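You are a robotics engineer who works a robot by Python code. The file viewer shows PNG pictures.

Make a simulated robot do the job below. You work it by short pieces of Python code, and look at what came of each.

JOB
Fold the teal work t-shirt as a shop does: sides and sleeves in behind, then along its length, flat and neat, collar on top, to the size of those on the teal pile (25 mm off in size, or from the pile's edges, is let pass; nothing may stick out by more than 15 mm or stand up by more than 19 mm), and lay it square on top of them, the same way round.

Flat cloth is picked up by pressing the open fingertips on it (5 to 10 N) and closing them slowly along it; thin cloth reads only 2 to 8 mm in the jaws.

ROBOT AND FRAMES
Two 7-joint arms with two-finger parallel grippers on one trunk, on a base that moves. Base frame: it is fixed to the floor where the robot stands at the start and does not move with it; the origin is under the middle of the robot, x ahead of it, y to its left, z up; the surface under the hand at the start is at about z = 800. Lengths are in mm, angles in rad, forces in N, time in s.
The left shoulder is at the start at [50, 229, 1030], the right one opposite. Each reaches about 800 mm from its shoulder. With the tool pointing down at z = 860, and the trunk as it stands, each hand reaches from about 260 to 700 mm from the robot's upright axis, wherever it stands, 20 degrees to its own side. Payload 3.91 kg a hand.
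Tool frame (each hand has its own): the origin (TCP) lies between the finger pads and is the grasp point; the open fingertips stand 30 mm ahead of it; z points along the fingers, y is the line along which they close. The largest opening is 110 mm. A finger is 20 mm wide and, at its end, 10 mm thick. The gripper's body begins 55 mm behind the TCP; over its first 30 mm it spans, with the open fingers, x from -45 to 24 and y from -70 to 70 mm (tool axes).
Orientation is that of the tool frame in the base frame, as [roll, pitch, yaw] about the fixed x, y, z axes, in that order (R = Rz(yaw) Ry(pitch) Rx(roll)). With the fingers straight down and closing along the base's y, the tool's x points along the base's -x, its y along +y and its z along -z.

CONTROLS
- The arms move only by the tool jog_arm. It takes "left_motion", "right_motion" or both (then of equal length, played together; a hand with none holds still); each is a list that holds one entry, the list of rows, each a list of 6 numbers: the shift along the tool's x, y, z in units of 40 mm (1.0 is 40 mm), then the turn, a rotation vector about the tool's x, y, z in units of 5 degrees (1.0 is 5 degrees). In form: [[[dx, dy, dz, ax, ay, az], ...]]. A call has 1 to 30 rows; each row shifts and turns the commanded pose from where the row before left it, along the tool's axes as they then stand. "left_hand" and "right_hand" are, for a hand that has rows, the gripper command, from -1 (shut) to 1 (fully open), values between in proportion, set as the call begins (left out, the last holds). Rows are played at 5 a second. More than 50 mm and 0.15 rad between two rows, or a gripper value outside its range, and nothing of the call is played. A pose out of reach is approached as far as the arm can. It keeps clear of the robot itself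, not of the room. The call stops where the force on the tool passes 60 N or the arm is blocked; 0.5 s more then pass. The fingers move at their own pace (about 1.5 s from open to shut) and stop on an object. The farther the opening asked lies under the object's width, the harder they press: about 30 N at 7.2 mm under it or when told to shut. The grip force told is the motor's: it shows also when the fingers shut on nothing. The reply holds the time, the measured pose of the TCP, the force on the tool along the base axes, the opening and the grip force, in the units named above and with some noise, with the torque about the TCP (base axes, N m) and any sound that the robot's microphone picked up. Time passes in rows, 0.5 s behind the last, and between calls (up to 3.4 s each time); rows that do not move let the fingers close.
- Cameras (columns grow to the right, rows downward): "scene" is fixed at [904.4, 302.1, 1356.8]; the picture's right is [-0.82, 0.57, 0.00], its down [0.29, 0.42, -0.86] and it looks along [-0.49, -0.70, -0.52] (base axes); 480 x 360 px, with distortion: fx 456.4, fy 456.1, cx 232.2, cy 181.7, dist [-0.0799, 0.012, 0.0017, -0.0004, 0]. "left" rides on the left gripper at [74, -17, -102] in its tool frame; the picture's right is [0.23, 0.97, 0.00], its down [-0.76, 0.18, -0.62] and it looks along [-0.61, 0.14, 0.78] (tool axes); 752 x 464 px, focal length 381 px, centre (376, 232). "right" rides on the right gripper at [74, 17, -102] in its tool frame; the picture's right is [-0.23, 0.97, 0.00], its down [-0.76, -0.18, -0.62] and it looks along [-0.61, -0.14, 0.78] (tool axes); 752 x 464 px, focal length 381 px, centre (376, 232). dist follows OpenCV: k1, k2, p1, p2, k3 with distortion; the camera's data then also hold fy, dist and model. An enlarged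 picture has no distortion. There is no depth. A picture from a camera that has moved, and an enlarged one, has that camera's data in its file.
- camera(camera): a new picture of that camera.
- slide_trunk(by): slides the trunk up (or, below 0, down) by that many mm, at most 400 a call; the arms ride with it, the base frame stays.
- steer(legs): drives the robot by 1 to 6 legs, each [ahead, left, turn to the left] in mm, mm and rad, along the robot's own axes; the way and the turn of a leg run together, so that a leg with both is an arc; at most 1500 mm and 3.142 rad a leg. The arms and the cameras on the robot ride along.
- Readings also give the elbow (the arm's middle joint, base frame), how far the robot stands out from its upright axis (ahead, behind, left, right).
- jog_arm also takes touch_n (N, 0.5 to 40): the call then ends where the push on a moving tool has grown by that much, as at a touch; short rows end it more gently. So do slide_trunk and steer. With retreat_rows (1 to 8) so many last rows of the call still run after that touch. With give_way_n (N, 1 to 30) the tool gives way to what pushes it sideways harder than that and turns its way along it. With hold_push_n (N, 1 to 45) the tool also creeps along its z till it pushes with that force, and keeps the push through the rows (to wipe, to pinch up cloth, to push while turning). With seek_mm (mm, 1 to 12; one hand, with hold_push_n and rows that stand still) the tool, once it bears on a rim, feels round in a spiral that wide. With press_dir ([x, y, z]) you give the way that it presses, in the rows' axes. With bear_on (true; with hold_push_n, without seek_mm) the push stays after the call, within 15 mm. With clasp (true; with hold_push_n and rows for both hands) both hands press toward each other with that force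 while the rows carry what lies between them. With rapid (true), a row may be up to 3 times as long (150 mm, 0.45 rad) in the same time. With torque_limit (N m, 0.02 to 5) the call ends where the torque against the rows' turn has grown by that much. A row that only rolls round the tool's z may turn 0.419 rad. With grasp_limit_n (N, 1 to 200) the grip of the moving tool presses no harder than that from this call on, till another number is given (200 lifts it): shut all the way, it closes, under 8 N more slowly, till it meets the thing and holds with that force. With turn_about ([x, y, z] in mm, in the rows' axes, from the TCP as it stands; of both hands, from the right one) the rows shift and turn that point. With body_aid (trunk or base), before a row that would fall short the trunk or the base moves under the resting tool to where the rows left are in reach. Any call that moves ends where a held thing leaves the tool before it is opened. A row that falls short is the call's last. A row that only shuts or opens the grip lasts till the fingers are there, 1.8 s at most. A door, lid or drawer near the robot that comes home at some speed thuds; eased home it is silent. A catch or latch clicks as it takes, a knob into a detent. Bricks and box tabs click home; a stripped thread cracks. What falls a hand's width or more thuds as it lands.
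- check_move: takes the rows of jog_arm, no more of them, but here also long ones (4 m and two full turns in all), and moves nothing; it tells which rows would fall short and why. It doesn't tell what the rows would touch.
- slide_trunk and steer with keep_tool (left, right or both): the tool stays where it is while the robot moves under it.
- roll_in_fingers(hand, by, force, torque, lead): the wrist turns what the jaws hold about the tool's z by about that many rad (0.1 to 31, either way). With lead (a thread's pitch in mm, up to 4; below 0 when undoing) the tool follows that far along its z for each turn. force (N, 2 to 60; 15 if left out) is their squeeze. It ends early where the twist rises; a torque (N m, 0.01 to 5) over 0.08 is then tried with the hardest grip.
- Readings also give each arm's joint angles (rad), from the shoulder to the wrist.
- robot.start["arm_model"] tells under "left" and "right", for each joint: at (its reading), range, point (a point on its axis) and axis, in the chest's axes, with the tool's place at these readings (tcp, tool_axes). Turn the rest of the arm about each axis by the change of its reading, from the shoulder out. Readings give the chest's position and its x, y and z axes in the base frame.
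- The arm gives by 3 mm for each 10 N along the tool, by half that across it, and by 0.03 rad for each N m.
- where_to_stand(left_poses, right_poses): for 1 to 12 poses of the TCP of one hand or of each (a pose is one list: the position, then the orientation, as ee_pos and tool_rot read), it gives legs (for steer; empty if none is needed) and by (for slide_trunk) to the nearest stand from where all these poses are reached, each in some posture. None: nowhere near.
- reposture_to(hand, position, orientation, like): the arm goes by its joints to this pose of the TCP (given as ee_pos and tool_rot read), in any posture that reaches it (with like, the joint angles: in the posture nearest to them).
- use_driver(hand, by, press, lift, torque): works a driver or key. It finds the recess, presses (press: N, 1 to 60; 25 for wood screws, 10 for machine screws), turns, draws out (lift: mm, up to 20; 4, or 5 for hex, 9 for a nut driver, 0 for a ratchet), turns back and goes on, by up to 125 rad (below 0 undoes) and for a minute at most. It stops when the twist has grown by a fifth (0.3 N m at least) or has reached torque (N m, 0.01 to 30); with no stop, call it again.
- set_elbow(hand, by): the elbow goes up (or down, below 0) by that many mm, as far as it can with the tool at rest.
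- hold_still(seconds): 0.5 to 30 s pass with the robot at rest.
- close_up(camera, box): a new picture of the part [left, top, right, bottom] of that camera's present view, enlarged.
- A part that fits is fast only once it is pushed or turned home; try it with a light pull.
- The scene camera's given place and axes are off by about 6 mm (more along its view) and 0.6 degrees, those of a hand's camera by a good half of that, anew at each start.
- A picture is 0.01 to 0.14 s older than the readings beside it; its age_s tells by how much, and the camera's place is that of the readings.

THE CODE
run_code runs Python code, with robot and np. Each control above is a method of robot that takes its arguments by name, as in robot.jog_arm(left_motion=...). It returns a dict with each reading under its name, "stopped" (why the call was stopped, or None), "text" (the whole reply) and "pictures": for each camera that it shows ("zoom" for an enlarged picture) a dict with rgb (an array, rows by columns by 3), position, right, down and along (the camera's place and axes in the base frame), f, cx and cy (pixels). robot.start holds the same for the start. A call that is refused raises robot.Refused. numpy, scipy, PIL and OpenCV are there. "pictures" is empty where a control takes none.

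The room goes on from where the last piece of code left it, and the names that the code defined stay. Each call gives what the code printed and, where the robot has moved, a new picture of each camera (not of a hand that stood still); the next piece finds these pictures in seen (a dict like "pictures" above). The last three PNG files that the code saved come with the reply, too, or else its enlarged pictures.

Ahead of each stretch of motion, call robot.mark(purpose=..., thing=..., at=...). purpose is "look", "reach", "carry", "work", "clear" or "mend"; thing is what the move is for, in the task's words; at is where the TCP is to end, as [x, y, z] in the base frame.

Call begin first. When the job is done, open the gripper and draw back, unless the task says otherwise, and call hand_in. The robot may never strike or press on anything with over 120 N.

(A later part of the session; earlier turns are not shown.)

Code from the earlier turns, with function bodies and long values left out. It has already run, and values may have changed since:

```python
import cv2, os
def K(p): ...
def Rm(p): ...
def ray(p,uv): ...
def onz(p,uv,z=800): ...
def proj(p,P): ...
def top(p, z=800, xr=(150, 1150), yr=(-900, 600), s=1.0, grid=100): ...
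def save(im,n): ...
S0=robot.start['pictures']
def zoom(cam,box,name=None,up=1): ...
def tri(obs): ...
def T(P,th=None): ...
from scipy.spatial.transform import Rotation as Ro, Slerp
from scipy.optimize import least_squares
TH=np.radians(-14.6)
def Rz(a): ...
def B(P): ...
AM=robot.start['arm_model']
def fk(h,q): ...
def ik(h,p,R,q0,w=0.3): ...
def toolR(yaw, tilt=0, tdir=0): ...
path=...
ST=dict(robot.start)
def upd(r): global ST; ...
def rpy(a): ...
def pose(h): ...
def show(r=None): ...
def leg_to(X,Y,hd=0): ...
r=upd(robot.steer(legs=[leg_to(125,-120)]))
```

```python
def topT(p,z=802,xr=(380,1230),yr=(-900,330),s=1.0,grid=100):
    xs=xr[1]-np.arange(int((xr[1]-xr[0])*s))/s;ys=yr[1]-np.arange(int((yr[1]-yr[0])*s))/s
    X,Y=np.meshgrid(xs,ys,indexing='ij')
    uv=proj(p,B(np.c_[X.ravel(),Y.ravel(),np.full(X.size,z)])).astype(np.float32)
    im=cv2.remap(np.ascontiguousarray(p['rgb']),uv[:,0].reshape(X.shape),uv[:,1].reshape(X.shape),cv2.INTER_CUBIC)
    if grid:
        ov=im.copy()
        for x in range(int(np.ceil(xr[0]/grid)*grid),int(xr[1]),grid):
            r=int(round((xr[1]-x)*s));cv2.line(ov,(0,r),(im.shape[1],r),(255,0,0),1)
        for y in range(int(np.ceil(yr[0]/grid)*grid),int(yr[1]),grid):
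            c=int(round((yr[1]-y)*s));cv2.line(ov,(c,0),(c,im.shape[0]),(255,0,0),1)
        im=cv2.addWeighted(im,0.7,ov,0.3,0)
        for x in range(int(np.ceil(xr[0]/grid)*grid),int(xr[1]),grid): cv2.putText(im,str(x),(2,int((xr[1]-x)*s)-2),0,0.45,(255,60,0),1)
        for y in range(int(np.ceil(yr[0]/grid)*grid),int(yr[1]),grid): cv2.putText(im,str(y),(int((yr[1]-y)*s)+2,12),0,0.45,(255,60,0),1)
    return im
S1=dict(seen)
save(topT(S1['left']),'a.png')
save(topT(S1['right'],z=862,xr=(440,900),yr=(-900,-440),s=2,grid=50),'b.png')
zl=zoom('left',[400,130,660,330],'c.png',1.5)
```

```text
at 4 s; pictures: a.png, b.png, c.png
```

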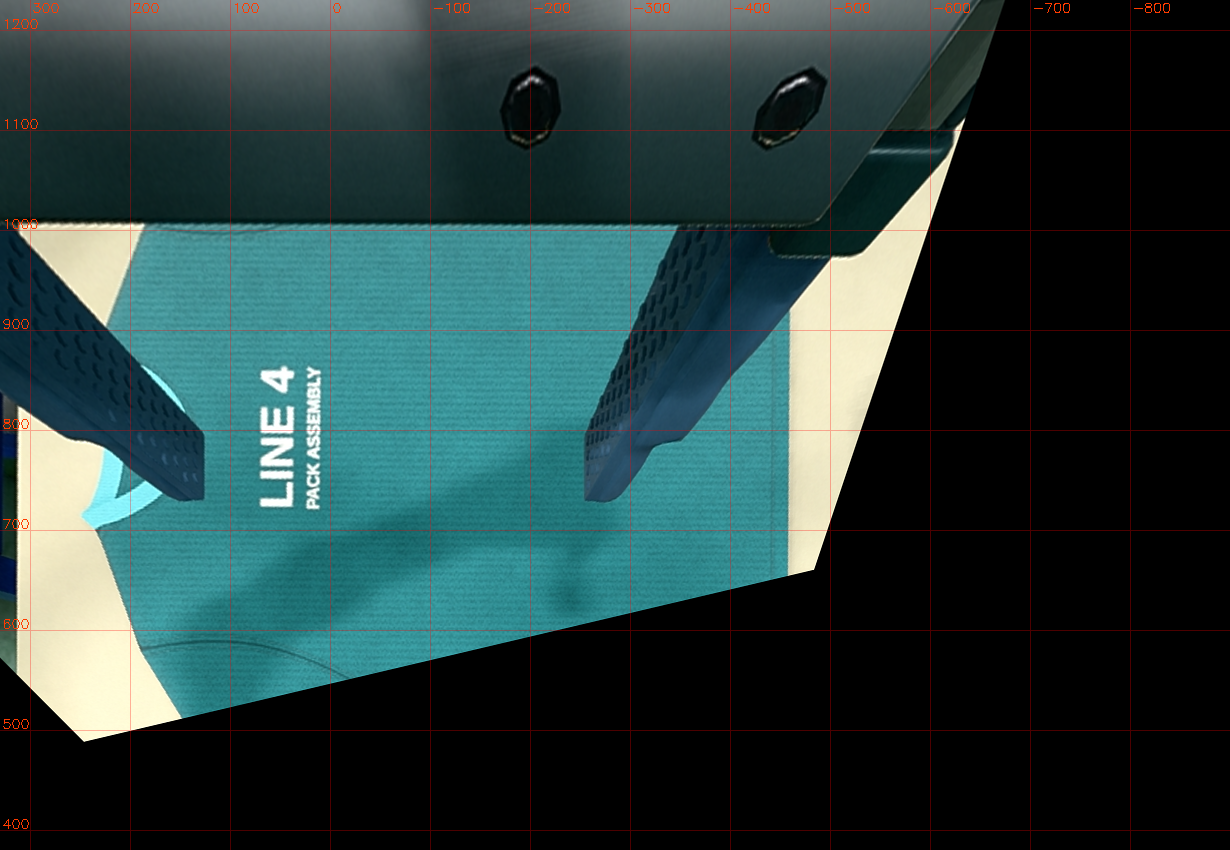

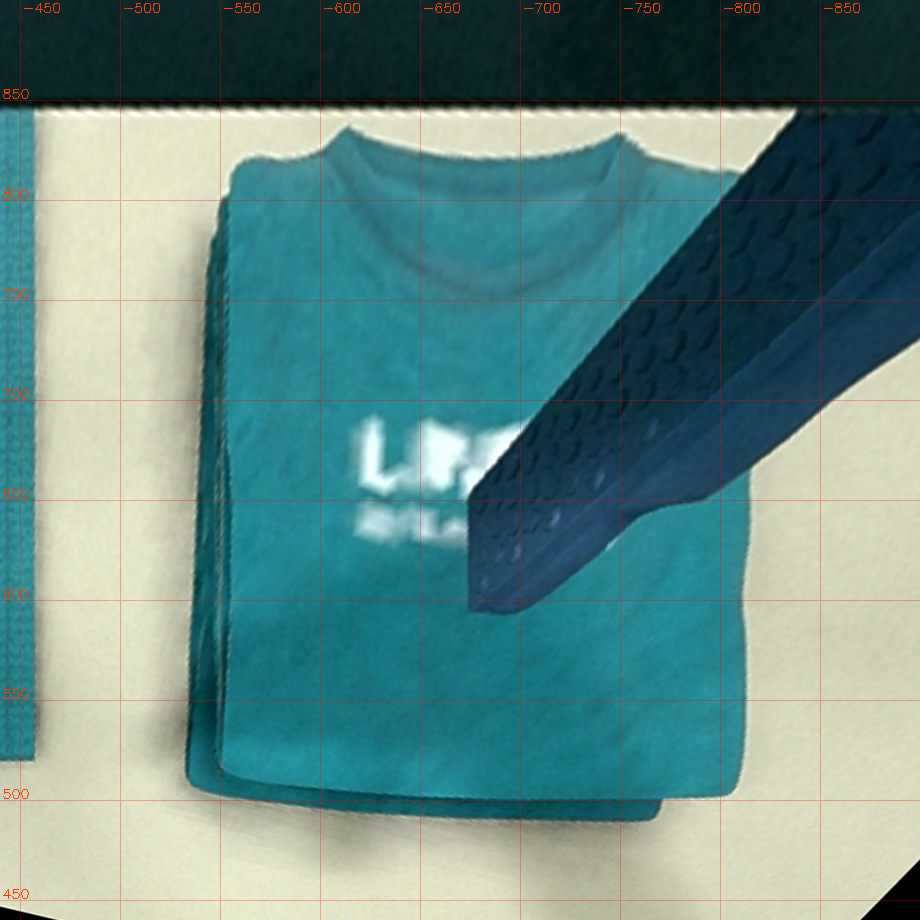

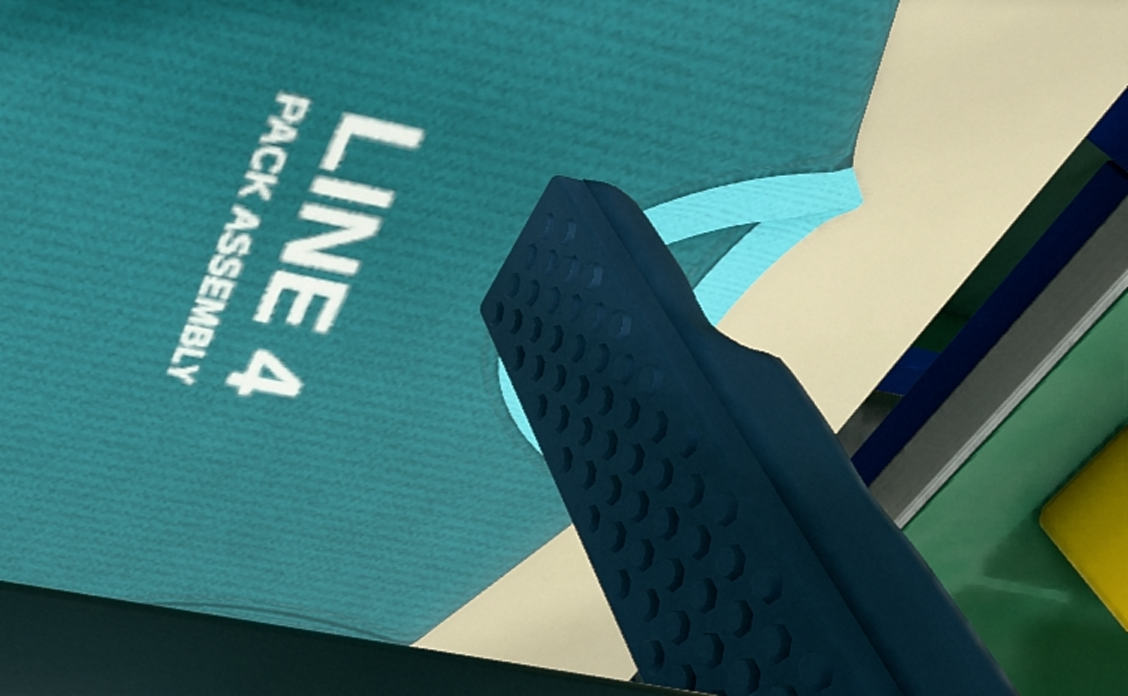

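```python
def rows_from(h,poses,start=None):
    p,R=start if start is not None else pose(h)
    rows=[]
    for q,Q in poses:
        d=R.T@(np.array(q,float)-p)/40;a=np.degrees(Ro.from_matrix(R.T@Q).as_rotvec())/5
        rows.append([float(v) for v in np.r_[d,a]]);p,R=np.array(q,float),Q
    return rows
def ease(n,k=0.25):
    t=(np.arange(n)+.5)/n;v=np.minimum(1,np.minimum(t,1-t)/k+0.15);s=np.cumsum(v);return s/s[-1]
def line(h,p1,R1,n,start=None):
    p,R=start if start is not None else pose(h)
    rv=Ro.from_matrix(R1@R.T).as_rotvec()
    return [(p+(np.array(p1)-p)*s,Ro.from_rotvec(rv*s).as_matrix()@R) for s in ease(n)]
def mx(rows):
    a=np.array(rows);return round(np.linalg.norm(a[:,:3],axis=1).max()*40,1),round(np.radians(np.linalg.norm(a[:,3:],axis=1).max()*5),3)
def rollpath(h,p1,y0,y1,n):
    p,R=pose(h)
    return [(p+(np.array(p1)-p)*s,toolR(y0+(y1-y0)*s)) for s in ease(n,0.15)]
XC=793;XA=XC-137
L=rows_from('left',rollpath('left',[XA,200,1030],180,450,22))
Rr=rows_from('right',rollpath('right',[XA,-444,1030],180,-90,22))
print(mx(L),mx(Rr))
print(robot.check_move(left_motion=[L],right_motion=[Rr])['text'])
for z in (800,900,1000): print('bin',T(onz(S1['left'],[[665,277],[712,337],[751,195],[612,275],[751,90]],z)))
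```

```text
(np.float64(17.3), np.float64(0.24)) (np.float64(11.9), np.float64(0.24))
every row is in reach
bin [[848.78 436.12 800.  ]
 [968.79 636.   800.  ]
 [682.46 440.62 800.  ]
 [864.77 348.44 800.  ]
 [563.13 321.86 800.  ]]
bin [[774.28 308.51 900.  ]
 [867.25 463.36 900.  ]
 [645.43 312.   900.  ]
 [786.67 240.59 900.  ]
 [552.99 220.   900.  ]]
bin [[ 699.78  180.91 1000.  ]
 [ 765.71  290.71 1000.  ]
 [ 608.41  183.38 1000.  ]
 [ 708.57  132.74 1000.  ]
 [ 542.86  118.14 1000.  ]]
at 4 s; pictures: scene
```

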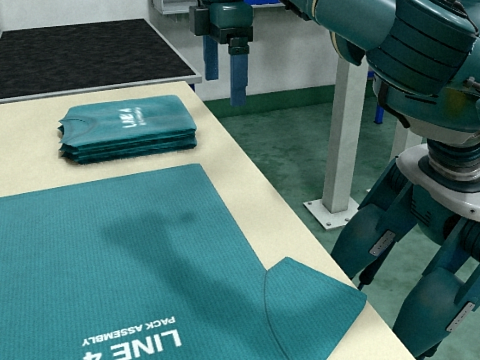

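```python
def G(w): return float(np.clip(w/55-1,-1,1))
r=upd(robot.jog_arm(left_motion=[L],right_motion=[Rr],left_hand=G(50),right_hand=G(50),rapid=True));show()
S2=r['pictures']
save(topT(S2['left']),'a.png');save(topT(S2['right']),'b.png')
```

```text
t 8.9 stopped None base [ 128.26 -126.25] -0.1 chest z 1140.2 out [580.0, 300.0, 520.0, 480.0]
left [ 654.94  200.36 1029.2 ] x [-0.01  1.   -0.01] z [ 0.   -0.01 -1.  ] F [0.07 0.12 0.  ] M [0.05 0.   0.01] w 50.0 gf 0.0 q [ 2.05  0.83 -2.06  1.4  -1.24  1.5   2.05]
right [ 655.92 -444.1  1029.8 ] x [ 0. -1. -0.] z [-0. -0. -1.] F [-0.17  0.27  0.9 ] M [-0.07 -0.02 -0.01] w 50.3 gf 0.1 q [-0.86  2.47  0.64  1.4  -0.94  1.3   1.95]
Traceback (most recent call last):
  File "code10", line 5, in <module>
    save(topT(S2['left']),'a.png');save(topT(S2['right']),'b.png')
              ~~^^^^^^^^
KeyError: 'left'
at 9 s; pictures: scene, right, left
```

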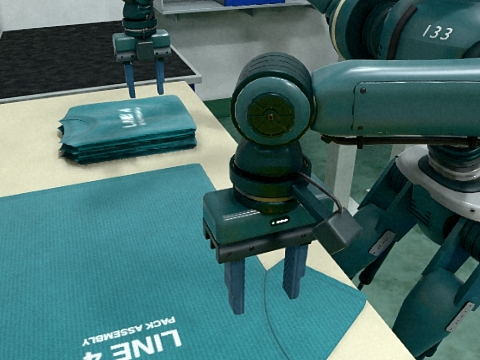

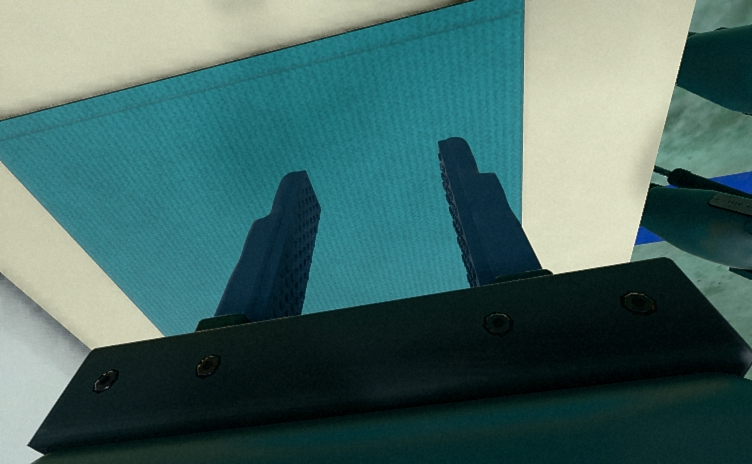

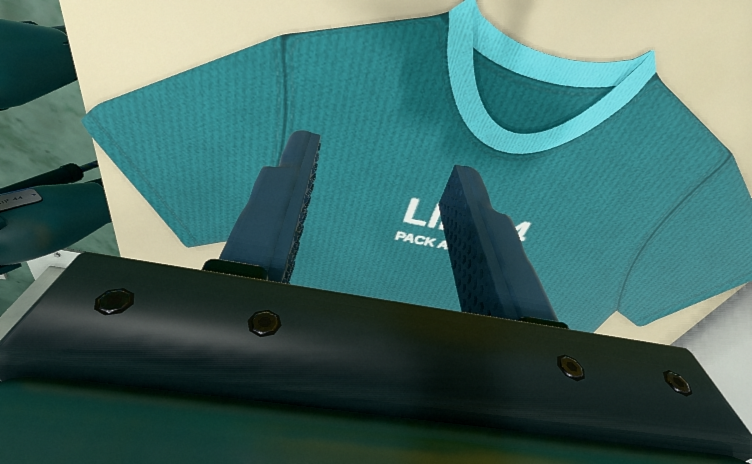

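```python
S2=dict(seen)
save(topT(S2['left'],xr=(380,1230),yr=(-150,330),s=1.3,grid=50),'a.png');save(topT(S2['right'],xr=(380,1230),yr=(-560,-150),s=1.3,grid=50),'b.png')
zh=zoom('right',[250,0,450,100],'c.png',1.5)
print(T(onz(S2['left'],[[83,121],[189,246],[287,35],[449,13],[654,51],[730,149],[617,310],[639,326],[512,152]],803)))
print(T(onz(S2['right'],[[0,121],[470,1],[524,10],[522,200],[5,165],[160,331]],803)))
```

```text
[[ 414.56   81.33  803.  ]
 [ 496.76  -51.31  803.  ]
 [ 585.91  193.84  803.  ]
 [ 703.55  237.32  803.  ]
 [ 872.13  250.04  803.  ]
 [ 999.49  192.41  803.  ]
 [1039.93  -37.23  803.  ]
 [1090.39  -60.11  803.  ]
 [ 801.62  142.13  803.  ]]
[[ 996.26 -462.35  803.  ]
 [ 579.67 -460.58  803.  ]
 [ 540.42 -445.45  803.  ]
 [ 540.81 -269.22  803.  ]
 [1027.87 -424.42  803.  ]
 [1029.26 -159.42  803.  ]]
at 9 s; pictures: a.png, b.png, c.png
```

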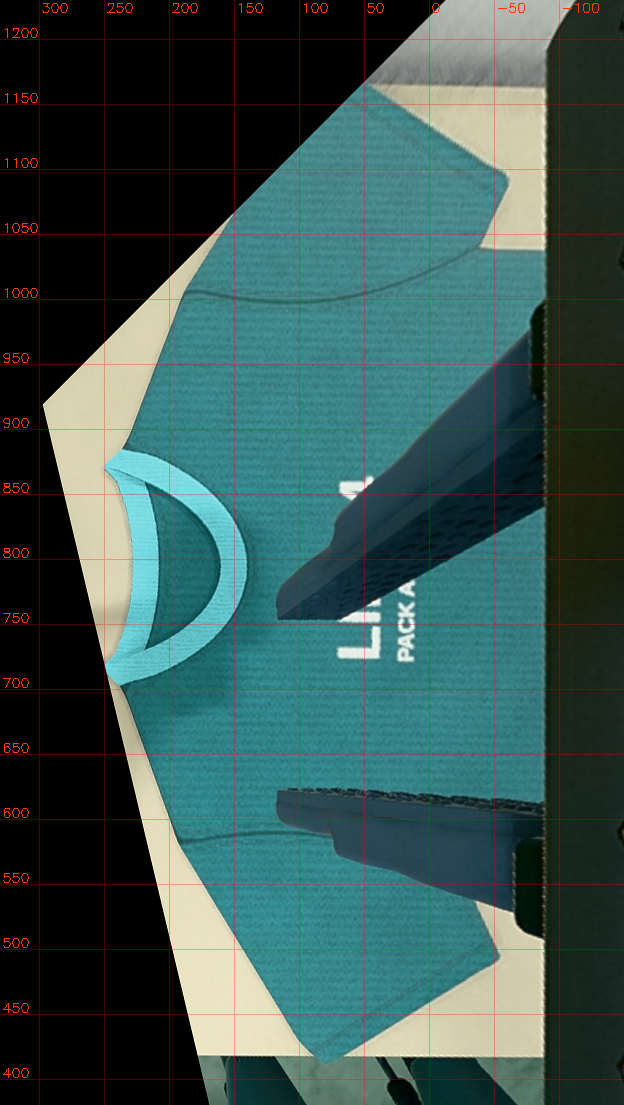

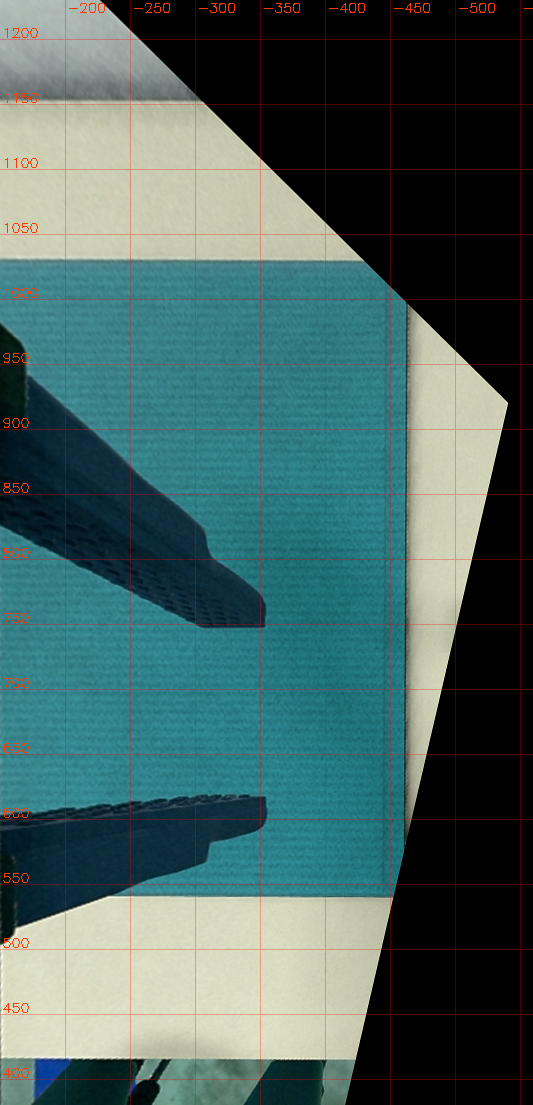

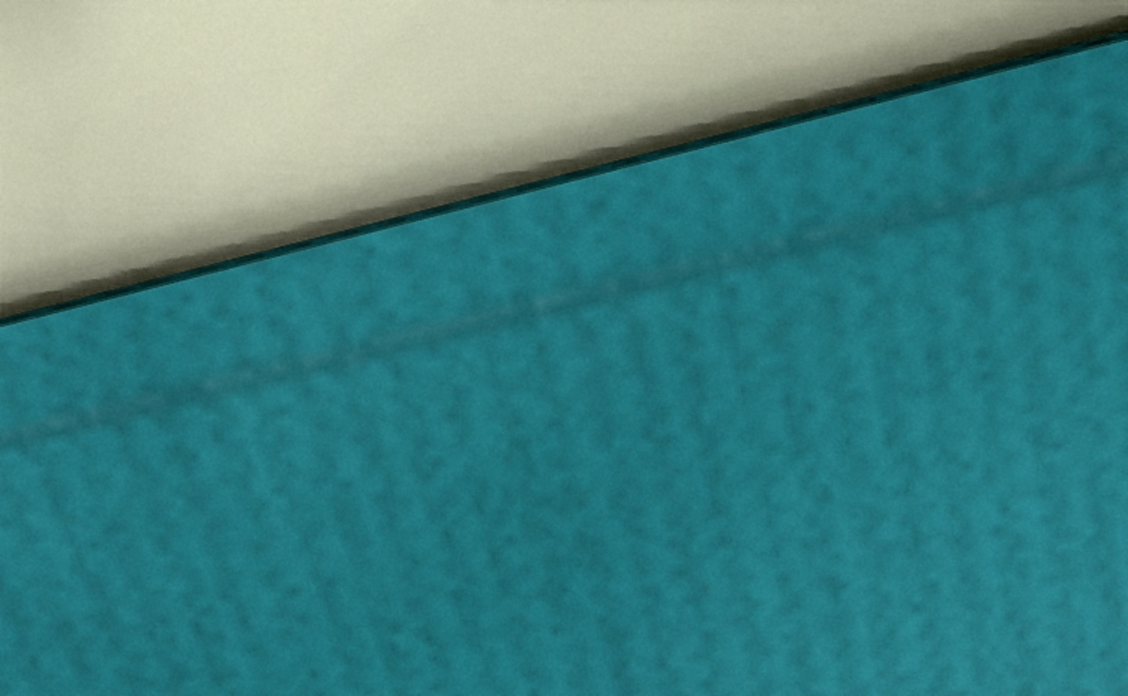

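```python
def go(Lp=None,Rp=None,**kw):
    a={}
    if Lp is not None: a['left_motion']=[rows_from('left',Lp)]
    if Rp is not None: a['right_motion']=[rows_from('right',Rp)]
    r=upd(robot.jog_arm(**a,**kw));show();return r
RL=toolR(90);RR=toolR(-90)
r=go(line('left',[659,198,842],RL,7),line('right',[656,-447,842],RR,7))
```

```text
t 10.7 stopped None base [ 128.29 -126.34] -0.1 chest z 1139.1 out [590.0, 300.0, 500.0, 460.0]
left [659.79 198.83 842.4 ] x [0. 1. 0.] z [ 0.  0. -1.] F [0.29 0.49 0.2 ] M [-0.02  0.03  0.01] w 50.0 gf 0.1 q [ 1.71  0.78 -2.15  1.35 -1.36  1.12  2.06]
right [ 655.67 -447.48  853.  ] x [-0. -1. -0.] z [ 0.  0. -1.] F [-0.17  0.27  1.  ] M [-0.05 -0.01 -0.01] w 50.3 gf 0.0 q [-1.16  2.56  0.47  1.39 -0.93  0.86  1.94]
at 11 s; pictures: scene, right, left
```

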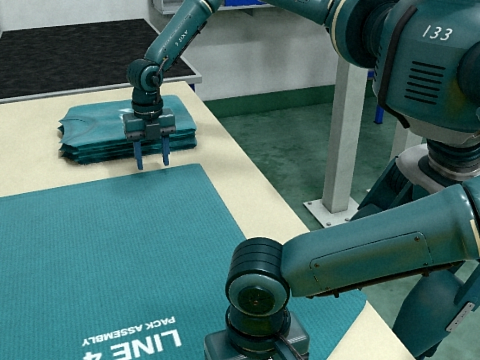

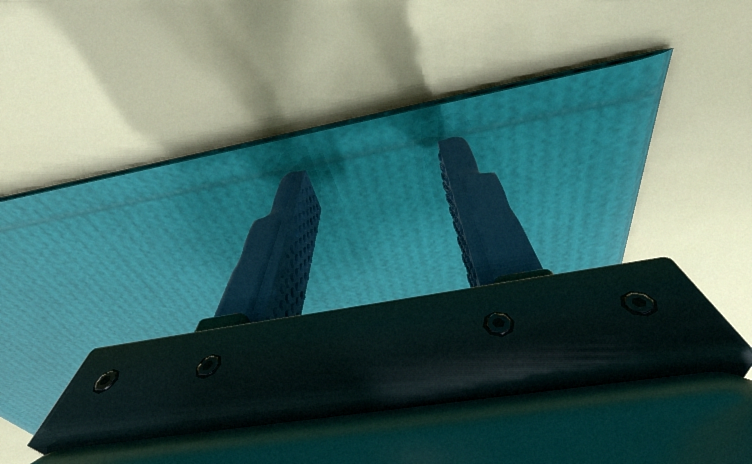

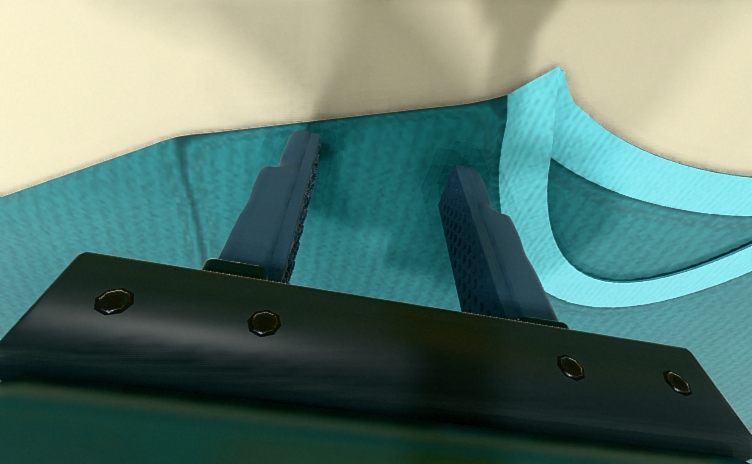

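```python
print(ST['text'])
def chest():
    return np.array(ST['chest position']),np.array(ST['chest axes']).T
def tochest(p,R):
    c,A=chest();return A.T@(B(p)-c),A.T@Rz(TH)@R
def fromchest(p):
    c,A=chest();return T(c+A@p)
qr=np.array(ST['right_joint angles']);ql=np.array(ST['left_joint angles'])
print(fromchest(fk('right',ql)[0]),fromchest(fk('right',qr)[0]))
for tgt in ([656,-447,920],[600,-480,960],[520,-560,960]):
    p,R=tochest(np.array(tgt,float),RR)
    q1,e=ik('right',p,R,ql);print(tgt,q1,e)
    print(np.array([fromchest(fk('right',qr+(q1-qr)*s)[0]) for s in np.linspace(0,1,7)]))
```

```text
time: 10.7
left_ee_pos: [688.6, 26.1, 842.4]
left_tool_rot: [3.14, -0.002, 1.314]
left_force: [0.4, 0.4, 0.2]
left_moment: [-0.01, 0.03, 0.01]
left_grip_width: 50.0
left_gripper_force: 0.1
left_joint angles: [1.705, 0.778, -2.155, 1.351, -1.356, 1.119, 2.065]
left_elbow: [475.9, 197.1, 1159.0]
right_ee_pos: [521.7, -598.3, 853.0]
right_tool_rot: [-3.138, 0.002, -1.827]
right_force: [-0.1, 0.3, 1.0]
right_moment: [-0.05, 0.0, -0.01]
right_grip_width: 50.3
right_gripper_force: 0.0
right_joint angles: [-1.161, 2.559, 0.468, 1.388, -0.925, 0.862, 1.936]
right_elbow: [284.0, -608.0, 1228.0]
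right hand out of reach, approached as far as the arm can: row 7 (row 7: joint 1, 2 at its end (1 is at the shoulder); short by 11.0 mm and 0.0 rad)
left joints allow a turn about the tool's z of: [5.061, -1.047]
right joints allow a turn about the tool's z of: [1.047, -4.887]
trunk travel left (down, up): [-360.0, 143.0]
robot x, y, heading: [92.3, -154.6, -0.256]
stands out: [590.0, 300.0, 500.0, 460.0]
chest position: [93.6, -153.2, 1139.1]
chest axes: [[0.9677, -0.252, 0.0], [0.252, 0.9677, 0.0001], [0.0, 0.0, 1.0]]
[ 659.99 -448.13  842.24] [ 655.82 -447.19  852.81]
[656, -447, 920] [ 1.86  0.83 -2.13  1.43 -1.32  1.27  2.08] 9.168407530249392e-05
[[ 655.82 -447.19  852.81]
 [ 603.16 -670.14  964.24]
 [ 493.84 -763.93  948.06]
 [ 464.14 -722.47  855.06]
 [ 521.65 -602.48  802.25]
 [ 596.49 -488.89  829.84]
 [ 655.97 -447.    919.97]]
[600, -480, 960] [ 2.01  1.05 -2.12  1.67 -1.37  1.39  2.11] 0.0003205548373036572
[[ 655.82 -447.19  852.81]
 [ 604.21 -654.5   974.89]
 [ 496.46 -745.72  978.93]
 [ 457.81 -716.21  905.31]
 [ 500.05 -615.12  860.04]
 [ 559.59 -516.56  883.92]
 [ 599.98 -480.    959.96]]
[520, -560, 960] [ 2.    1.44 -2.    1.85 -1.52  1.55  1.97] 0.0005623784755046243
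[[ 655.82 -447.19  852.81]
 [ 610.26 -635.18  986.53]
 [ 499.56 -736.71 1025.82]
 [ 427.88 -743.25  978.04]
 [ 432.99 -683.88  922.52]
 [ 478.67 -607.79  915.48]
 [ 519.98 -559.99  959.96]]
at 11 s; pictures: none, as the robot has not moved
```

```python
def dev(qa,qb,h='right'):
    P=np.array([fromchest(fk(h,qa+(qb-qa)*s)[0]) for s in np.linspace(0,1,21)])
    a,b=P[0],P[-1];d=b-a;t=np.clip((P-a)@d/max(d@d,1e-6),0,1)
    return round(np.linalg.norm(P-a-t[:,None]*d,axis=1).max()),round(P[:,2].min()),round(np.linalg.norm(np.diff(P,axis=0),axis=1).sum())
for s in ([656,-447,1000],[580,-520,1000],[520,-560,1000],[470,-580,1000],[500,-620,980]):
    qa,e=ik('right',*tochest(np.array(s,float),RR),np.array([-0.6,2.2,0.6,1.6,-.94,1.4,1.95]))
    for t in (s,[656,-447,980]):
        qb,e2=ik('right',*tochest(np.array(t,float),RR),ql)
        print(s,t,qa,qb,dev(qa,qb))
```

```text
[656, -447, 1000] [656, -447, 1000] [-0.91  2.46  0.63  1.42 -0.97  1.23  1.96] [ 2.    0.83 -2.08  1.42 -1.26  1.44  2.06] (314, 892, 791)
[656, -447, 1000] [656, -447, 980] [-0.91  2.46  0.63  1.42 -0.97  1.23  1.96] [ 1.97  0.84 -2.09  1.43 -1.27  1.4   2.07] (315, 880, 792)
[580, -520, 1000] [580, -520, 1000] [-0.67  2.15  0.49  1.68 -1.14  1.28  1.94] [ 2.09  1.18 -2.07  1.68 -1.38  1.53  2.02] (157, 934, 400)
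[580, -520, 1000] [656, -447, 980] [-0.67  2.15  0.49  1.68 -1.14  1.28  1.94] [ 1.97  0.84 -2.09  1.43 -1.27  1.4   2.07] (154, 883, 521)
[520, -560, 1000] [520, -560, 1000] [-0.42  1.85  0.39  1.84 -1.33  1.46  1.94] [ 2.06  1.43 -1.95  1.84 -1.48  1.66  1.97] (61, 972, 150)
[520, -560, 1000] [656, -447, 980] [-0.42  1.85  0.39  1.84 -1.33  1.46  1.94] [ 1.97  0.84 -2.09  1.43 -1.27  1.4   2.07] (100, 894, 370)
[470, -580, 1000] [470, -580, 1000] [ 0.03  2.14 -0.29  1.96 -1.1   1.16  1.77] [ 1.99  1.62 -1.81  1.96 -1.52  1.75  1.93] (62, 974, 147)
[470, -580, 1000] [656, -447, 980] [ 0.03  2.14 -0.29  1.96 -1.1   1.16  1.77] [ 1.97  0.84 -2.09  1.43 -1.27  1.4   2.07] (101, 891, 375)
[500, -620, 980] [500, -620, 980] [-0.12  1.98 -0.14  1.77 -1.2   1.25  1.7 ] [ 1.99  1.55 -1.89  1.77 -1.55  1.66  1.78] (64, 953, 151)
[500, -620, 980] [656, -447, 980] [-0.12  1.98 -0.14  1.77 -1.2   1.25  1.7 ] [ 1.97  0.84 -2.09  1.43 -1.27  1.4   2.07] (107, 876, 391)
at 11 s; pictures: none, as the robot has not moved
```

```python
def fl(a): return [float(v) for v in a]
robot.mark(purpose='mend',thing='right arm posture (at its joint limits)',at=fl(B([656,-447,842])))
p,R=pose('right');e=np.array([530,-550,1020.])
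go(None,[(np.r_[p[:2]+(e[:2]-p[:2])*s**1.6,p[2]+(e[2]-p[2])*(1-(1-s)**1.3)],RR) for s in ease(8)])
tgt=np.array([600,-490,1000.])
qb,_=ik('right',*tochest(tgt,RR),ql)
print(dev(np.array(ST['right_joint angles']),qb))
r=upd(robot.reposture_to(hand='right',position=fl(B(tgt)),orientation=fl(Ro.from_matrix(Rz(TH)@RR).as_euler('xyz')),like=fl(qb)));show()
if ST['right_joint angles'][0]>1:
    robot.mark(purpose='reach',thing='teal work t-shirt, near fold line',at=fl(B([656,-447,830])))
    go(None,line('right',[656,-447,842],RR,7))
```

```text
t 12.8 stopped None base [ 128.26 -126.25] -0.1 chest z 1139.1 out [590.0, 300.0, 500.0, 570.0]
left [660.05 198.59 842.8 ] x [-0.  1.  0.] z [ 0.  0. -1.] F [0.07 0.53 0.1 ] M [-0.02 -0.01  0.01] w 50.0 gf 0.1 q [ 1.71  0.78 -2.15  1.35 -1.36  1.12  2.07]
right [ 529.79 -548.98 1020.4 ] x [ 0. -1. -0.] z [ 0.01  0.   -1.  ] F [-0.08  0.29  0.9 ] M [-0.07  0.   -0.02] w 50.3 gf 0.0 q [-0.32  2.07  0.2   1.81 -1.14  1.31  1.89]
(88, 932, 329)
t 17.7 stopped None base [ 128.26 -126.25] -0.1 chest z 1139.4 out [590.0, 300.0, 500.0, 560.0]
left [659.89 198.45 842.3 ] x [-0.  1.  0.] z [ 0.  0. -1.] F [0.05 0.22 0.1 ] M [0.04 0.   0.01] w 50.0 gf 0.0 q [ 1.71  0.78 -2.16  1.35 -1.35  1.11  2.07]
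right [ 600.33 -490.51  999.5 ] x [-0. -1.  0.] z [-0.  0. -1.] F [-0.17 -0.15  0.9 ] M [-0.01 -0.01 -0.01] w 50.3 gf 0.0 q [ 2.02  1.08 -2.01  1.64 -1.37  1.52  2.08]
t 19.5 stopped None base [ 128.26 -126.25] -0.1 chest z 1140.4 out [590.0, 300.0, 500.0, 510.0]
left [659.91 198.35 842.4 ] x [-0.  1.  0.] z [ 0.  0. -1.] F [0.  0.  0.2] M [ 0.06 -0.    0.01] w 50.0 gf 0.2 q [ 1.71  0.78 -2.16  1.35 -1.35  1.11  2.07]
right [ 656.19 -446.72  842.1 ] x [ 0. -1.  0.] z [ 0.  0. -1.] F [-0.37  0.21  1.1 ] M [-0.06 -0.05 -0.01] w 50.3 gf 0.0 q [ 1.65  0.81 -2.06  1.37 -1.42  1.16  2.08]
at 20 s; pictures: scene, right
```

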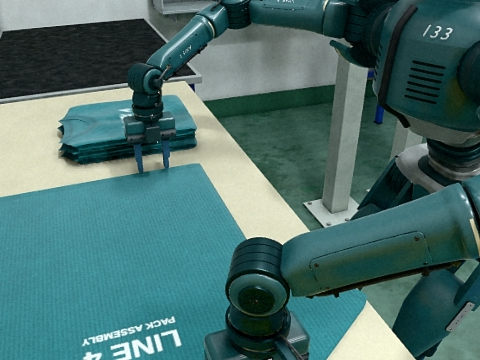

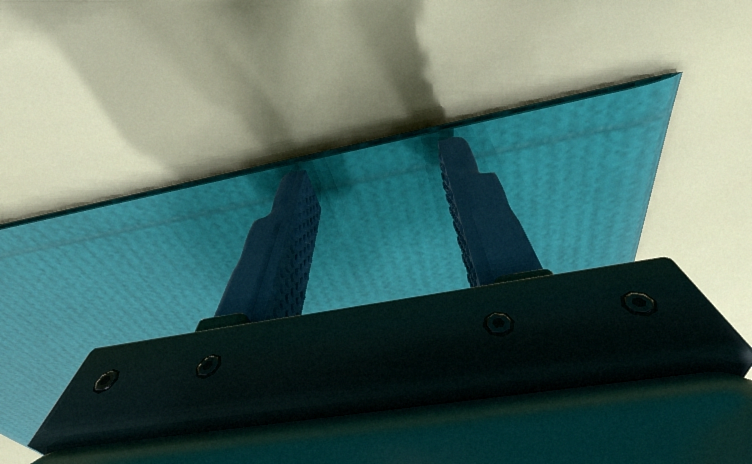

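```python
for z in (800,804,808): print(z,T(onz(seen['right'],[[682,72],[450,127],[290,163],[637,258]],z)))
Z=[[0.]*6]
def still(n,hands=('left','right'),**kw):
    a={h+'_motion':[Z*n] for h in hands}
    r=upd(robot.jog_arm(**a,**kw));show();return r
robot.mark(purpose='work',thing='teal work t-shirt: pinch the near fold line',at=fl(B([659,198,830])))
r=still(7,hold_push_n=7);print(r['text'])
```

```text
800 [[ 540.27 -455.78  800.  ]
 [ 624.34 -453.59  800.  ]
 [ 692.06 -452.69  800.  ]
 [ 538.65 -361.87  800.  ]]
804 [[ 543.   -457.57  804.  ]
 [ 624.74 -455.45  804.  ]
 [ 690.58 -454.57  804.  ]
 [ 541.43 -366.27  804.  ]]
808 [[ 545.73 -459.37  808.  ]
 [ 625.14 -457.3   808.  ]
 [ 689.1  -456.45  808.  ]
 [ 544.2  -370.66  808.  ]]
t 21.4 stopped None base [ 128.26 -126.25] -0.1 chest z 1140.3 out [590.0, 300.0, 500.0, 510.0]
left [659.86 198.54 830.5 ] x [-0.  1.  0.] z [ 0.01  0.   -1.  ] F [-2.29  0.85  7.4 ] M [0.01 0.04 0.  ] w 50.0 gf 0.1 q [ 1.68  0.77 -2.16  1.33 -1.36  1.09  2.06]
right [ 656.   -446.77  831.1 ] x [ 0. -1. -0.] z [ 0.  0. -1.] F [-0.32  0.02  1.2 ] M [-0.05 -0.04  0.  ] w 50.3 gf 0.0 q [ 1.62  0.8  -2.06  1.35 -1.43  1.14  2.08]
time: 21.4
left_ee_pos: [688.6, 25.8, 830.5]
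left_tool_rot: [3.136, -0.002, 1.316]
left_force: [-2.0, 1.4, 7.4]
left_mean force: [-0.69, 0.59, 3.2]
left_moment: [0.02, 0.04, 0.0]
left_grip_width: 50.0
left_gripper_force: 0.1
left_joint angles: [1.677, 0.766, -2.161, 1.333, -1.358, 1.091, 2.063]
left_elbow: [477.9, 193.0, 1154.0]
right_ee_pos: [522.2, -597.7, 831.1]
right_tool_rot: [-3.138, 0.002, -1.822]
right_force: [-0.3, 0.1, 1.2]
right_mean force: [-0.21, -0.07, 0.98]
right_moment: [-0.06, -0.03, 0.0]
right_grip_width: 50.3
right_gripper_force: 0.0
right_joint angles: [1.625, 0.801, -2.061, 1.354, -1.428, 1.138, 2.08]
right_elbow: [253.1, -648.0, 1143.0]
left joints allow a turn about the tool's z of: [5.061, -1.047]
right joints allow a turn about the tool's z of: [0.873, -5.061]
trunk travel left (down, up): [-360.0, 143.0]
robot x, y, heading: [92.3, -154.5, -0.256]
stands out: [590.0, 300.0, 500.0, 510.0]
chest position: [92.8, -153.0, 1140.3]
chest axes: [[0.9677, -0.2519, 0.0009], [0.2519, 0.9677, 0.0003], [-0.0009, -0.0001, 1.0]]
at 21 s; pictures: scene, right, left
```

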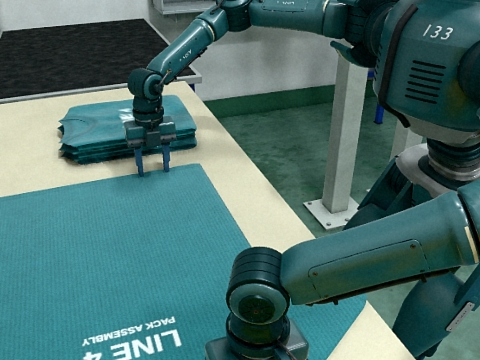

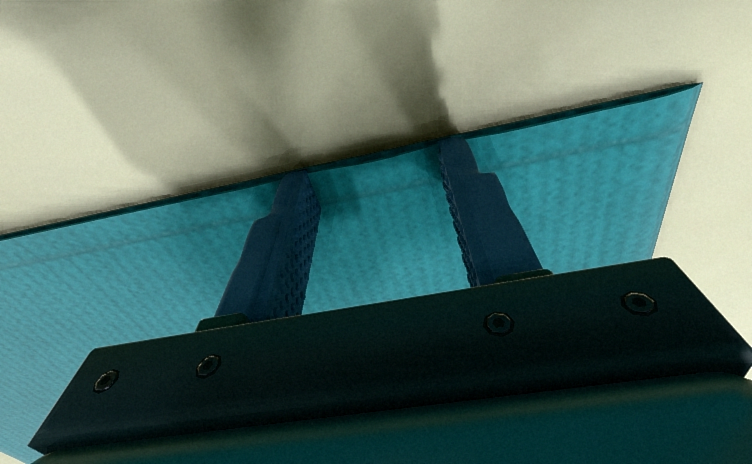

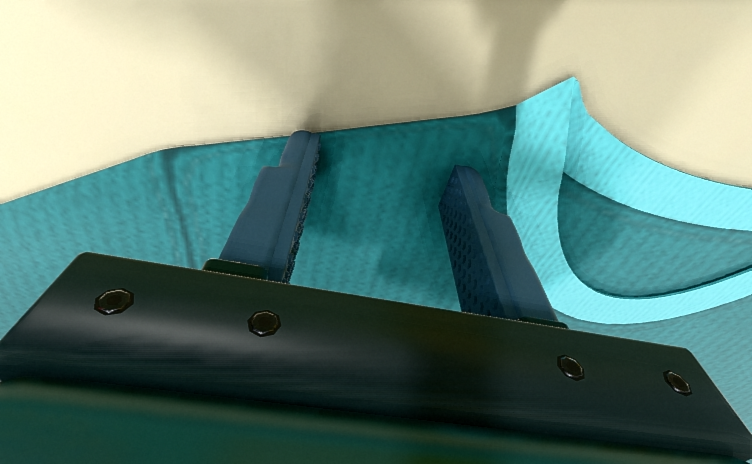

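```python
r=still(6,hands=('right',),hold_push_n=8)
if ST['right_force'][2]>5.5:
    r=still(8,hands=('right',),hold_push_n=8,right_hand=-1,grasp_limit_n=30)
```

```text
t 22.9 stopped None base [ 128.26 -126.25] -0.1 chest z 1140.3 out [590.0, 300.0, 500.0, 510.0]
left [659.76 198.52 830.5 ] x [-0.  1.  0.] z [ 0.01  0.   -1.  ] F [-1.68  0.49  7.5 ] M [0.02 0.07 0.  ] w 50.0 gf 0.1 q [ 1.68  0.77 -2.16  1.33 -1.36  1.09  2.06]
right [ 656.27 -447.01  828.9 ] x [ 0. -1.  0.] z [ 0.  0. -1.] F [-0.31 -0.39  8.1 ] M [-0.06  0.12 -0.01] w 50.3 gf 0.0 q [ 1.62  0.8  -2.06  1.35 -1.43  1.13  2.08]
t 29.5 stopped None base [ 128.26 -126.25] -0.1 chest z 1140.3 out [590.0, 300.0, 500.0, 510.0]
left [659.76 198.52 830.5 ] x [-0.  1.  0.] z [ 0.01  0.   -1.  ] F [-1.46  0.45  7.1 ] M [0.   0.07 0.  ] w 50.0 gf 0.1 q [ 1.68  0.77 -2.16  1.33 -1.36  1.09  2.06]
right [ 656.09 -446.33  829.1 ] x [ 0. -1. -0.] z [ 0.  0. -1.] F [-1.7   0.59  7.9 ] M [ 0.02  0.05 -0.01] w 4.1 gf 2.9 q [ 1.62  0.8  -2.06  1.35 -1.43  1.13  2.08]
at 30 s; pictures: scene, right
```

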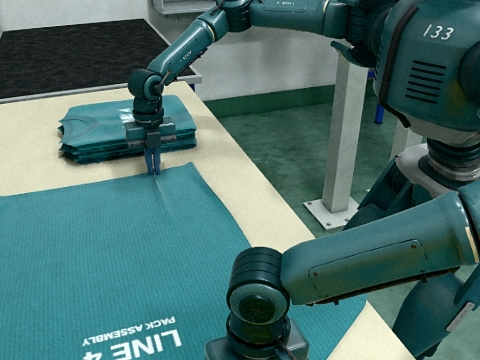

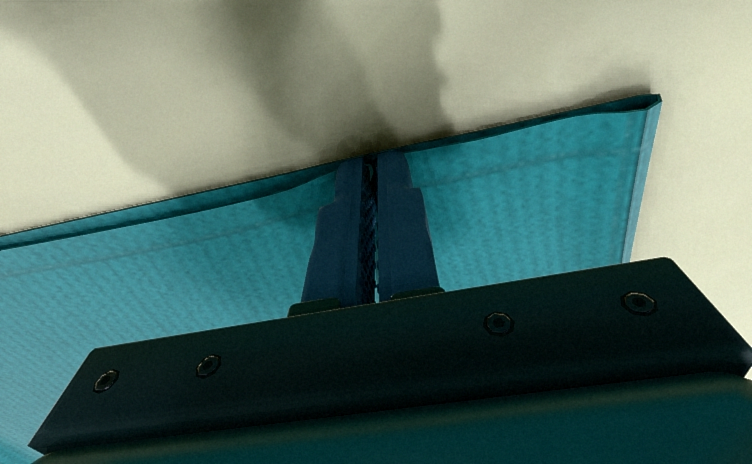

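```python
print(ST['text'])
zoom('right',[290,110,450,220],'a.png',1.5)
zoom('right',[540,60,700,170],'b.png',1.5)
zoom('scene',[110,140,230,230],'c.png',2)
```

```text
time: 29.5
left_ee_pos: [688.5, 25.8, 830.5]
left_tool_rot: [3.136, 0.0, 1.316]
left_force: [-1.3, 0.8, 7.1]
left_mean force: [-1.31, 0.8, 7.11]
left_moment: [0.02, 0.07, 0.0]
left_grip_width: 50.0
left_gripper_force: 0.1
left_joint angles: [1.676, 0.766, -2.159, 1.332, -1.358, 1.089, 2.063]
left_elbow: [477.9, 193.0, 1154.0]
right_ee_pos: [522.4, -597.3, 829.1]
right_tool_rot: [-3.138, 0.004, -1.822]
right_force: [-1.5, 1.0, 7.9]
right_mean force: [-1.51, 0.9, 7.83]
right_moment: [0.03, 0.04, -0.01]
right_grip_width: 4.1
right_gripper_force: 2.9
right_joint angles: [1.616, 0.799, -2.058, 1.347, -1.428, 1.134, 2.077]
right_elbow: [253.0, -648.1, 1141.1]
right joints allow a turn about the tool's z of: [0.873, -5.061]
trunk travel left (down, up): [-360.0, 143.0]
robot x, y, heading: [92.3, -154.5, -0.256]
stands out: [590.0, 300.0, 500.0, 510.0]
chest position: [92.4, -152.5, 1140.3]
chest axes: [[0.9677, -0.2519, 0.0015], [0.2519, 0.9677, -0.0001], [-0.0014, 0.0005, 1.0]]
at 30 s; pictures: a.png, b.png, c.png
```

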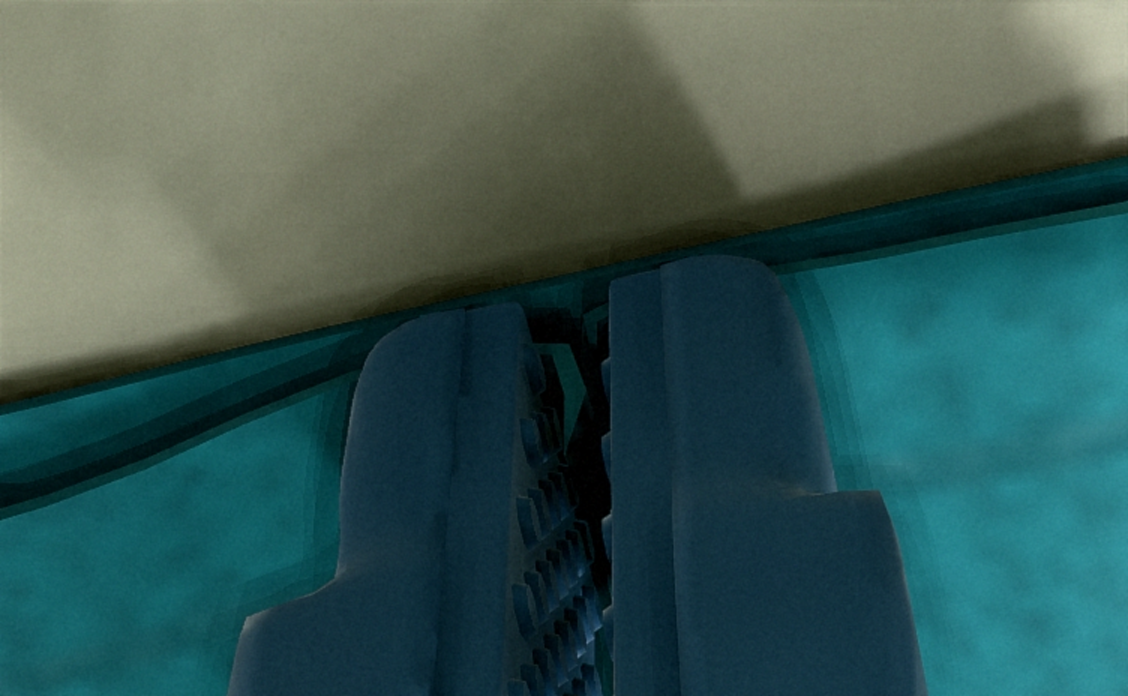

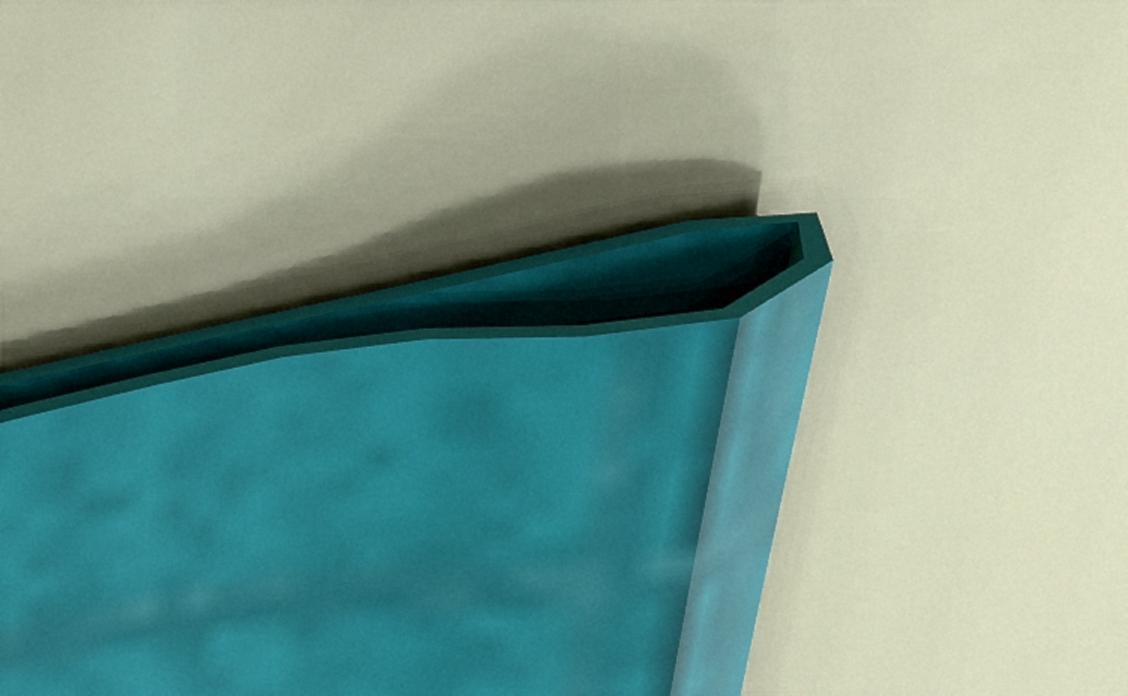

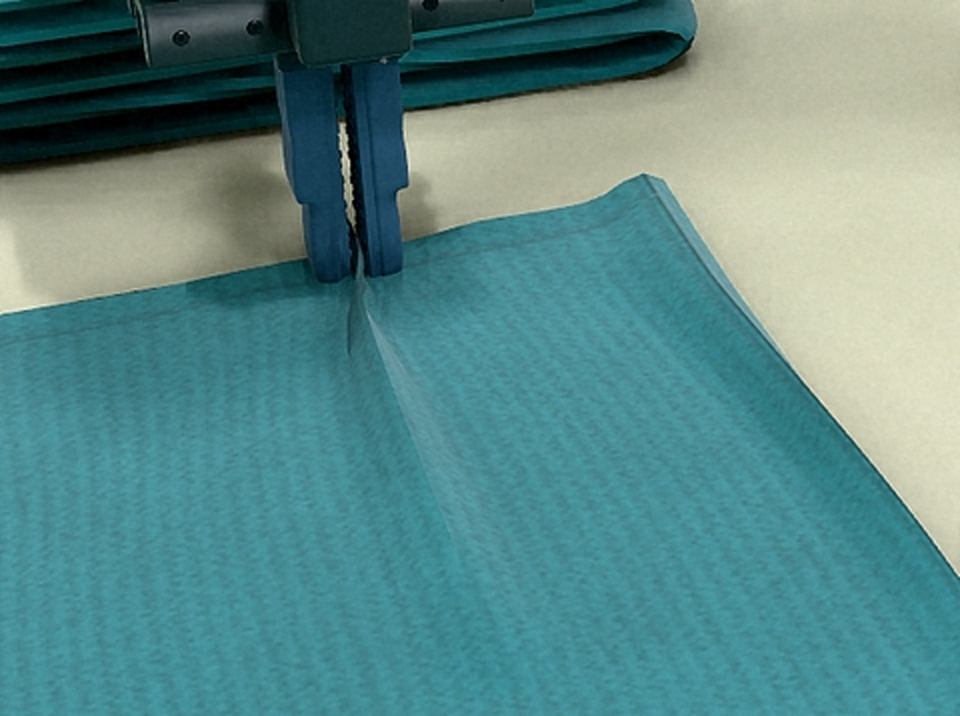

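```python
robot.mark(purpose='mend',thing='teal work t-shirt hem (only the front layer was caught)',at=fl(B([656,-447,830])))
r=still(4,hands=('right',),hold_push_n=7,right_hand=G(50),grasp_limit_n=200)
zoom('right',[240,60,720,260],'a.png',1.5)
```

```text
t 31.1 stopped None base [ 128.26 -126.25] -0.1 chest z 1140.3 out [590.0, 300.0, 500.0, 510.0]
left [659.76 198.52 830.5 ] x [-0.  1.  0.] z [ 0.01  0.   -1.  ] F [-2.04  0.71  7.5 ] M [-0.01  0.06  0.  ] w 50.0 gf 0.1 q [ 1.68  0.77 -2.16  1.33 -1.36  1.09  2.06]
right [ 657.81 -446.19  829.2 ] x [-0. -1.  0.] z [ 0.01 -0.   -1.  ] F [2.64 0.17 7.6 ] M [-0.02  0.08  0.  ] w 49.5 gf 0.1 q [ 1.62  0.8  -2.06  1.35 -1.44  1.13  2.09]
at 31 s; pictures: scene, right, a.png
```

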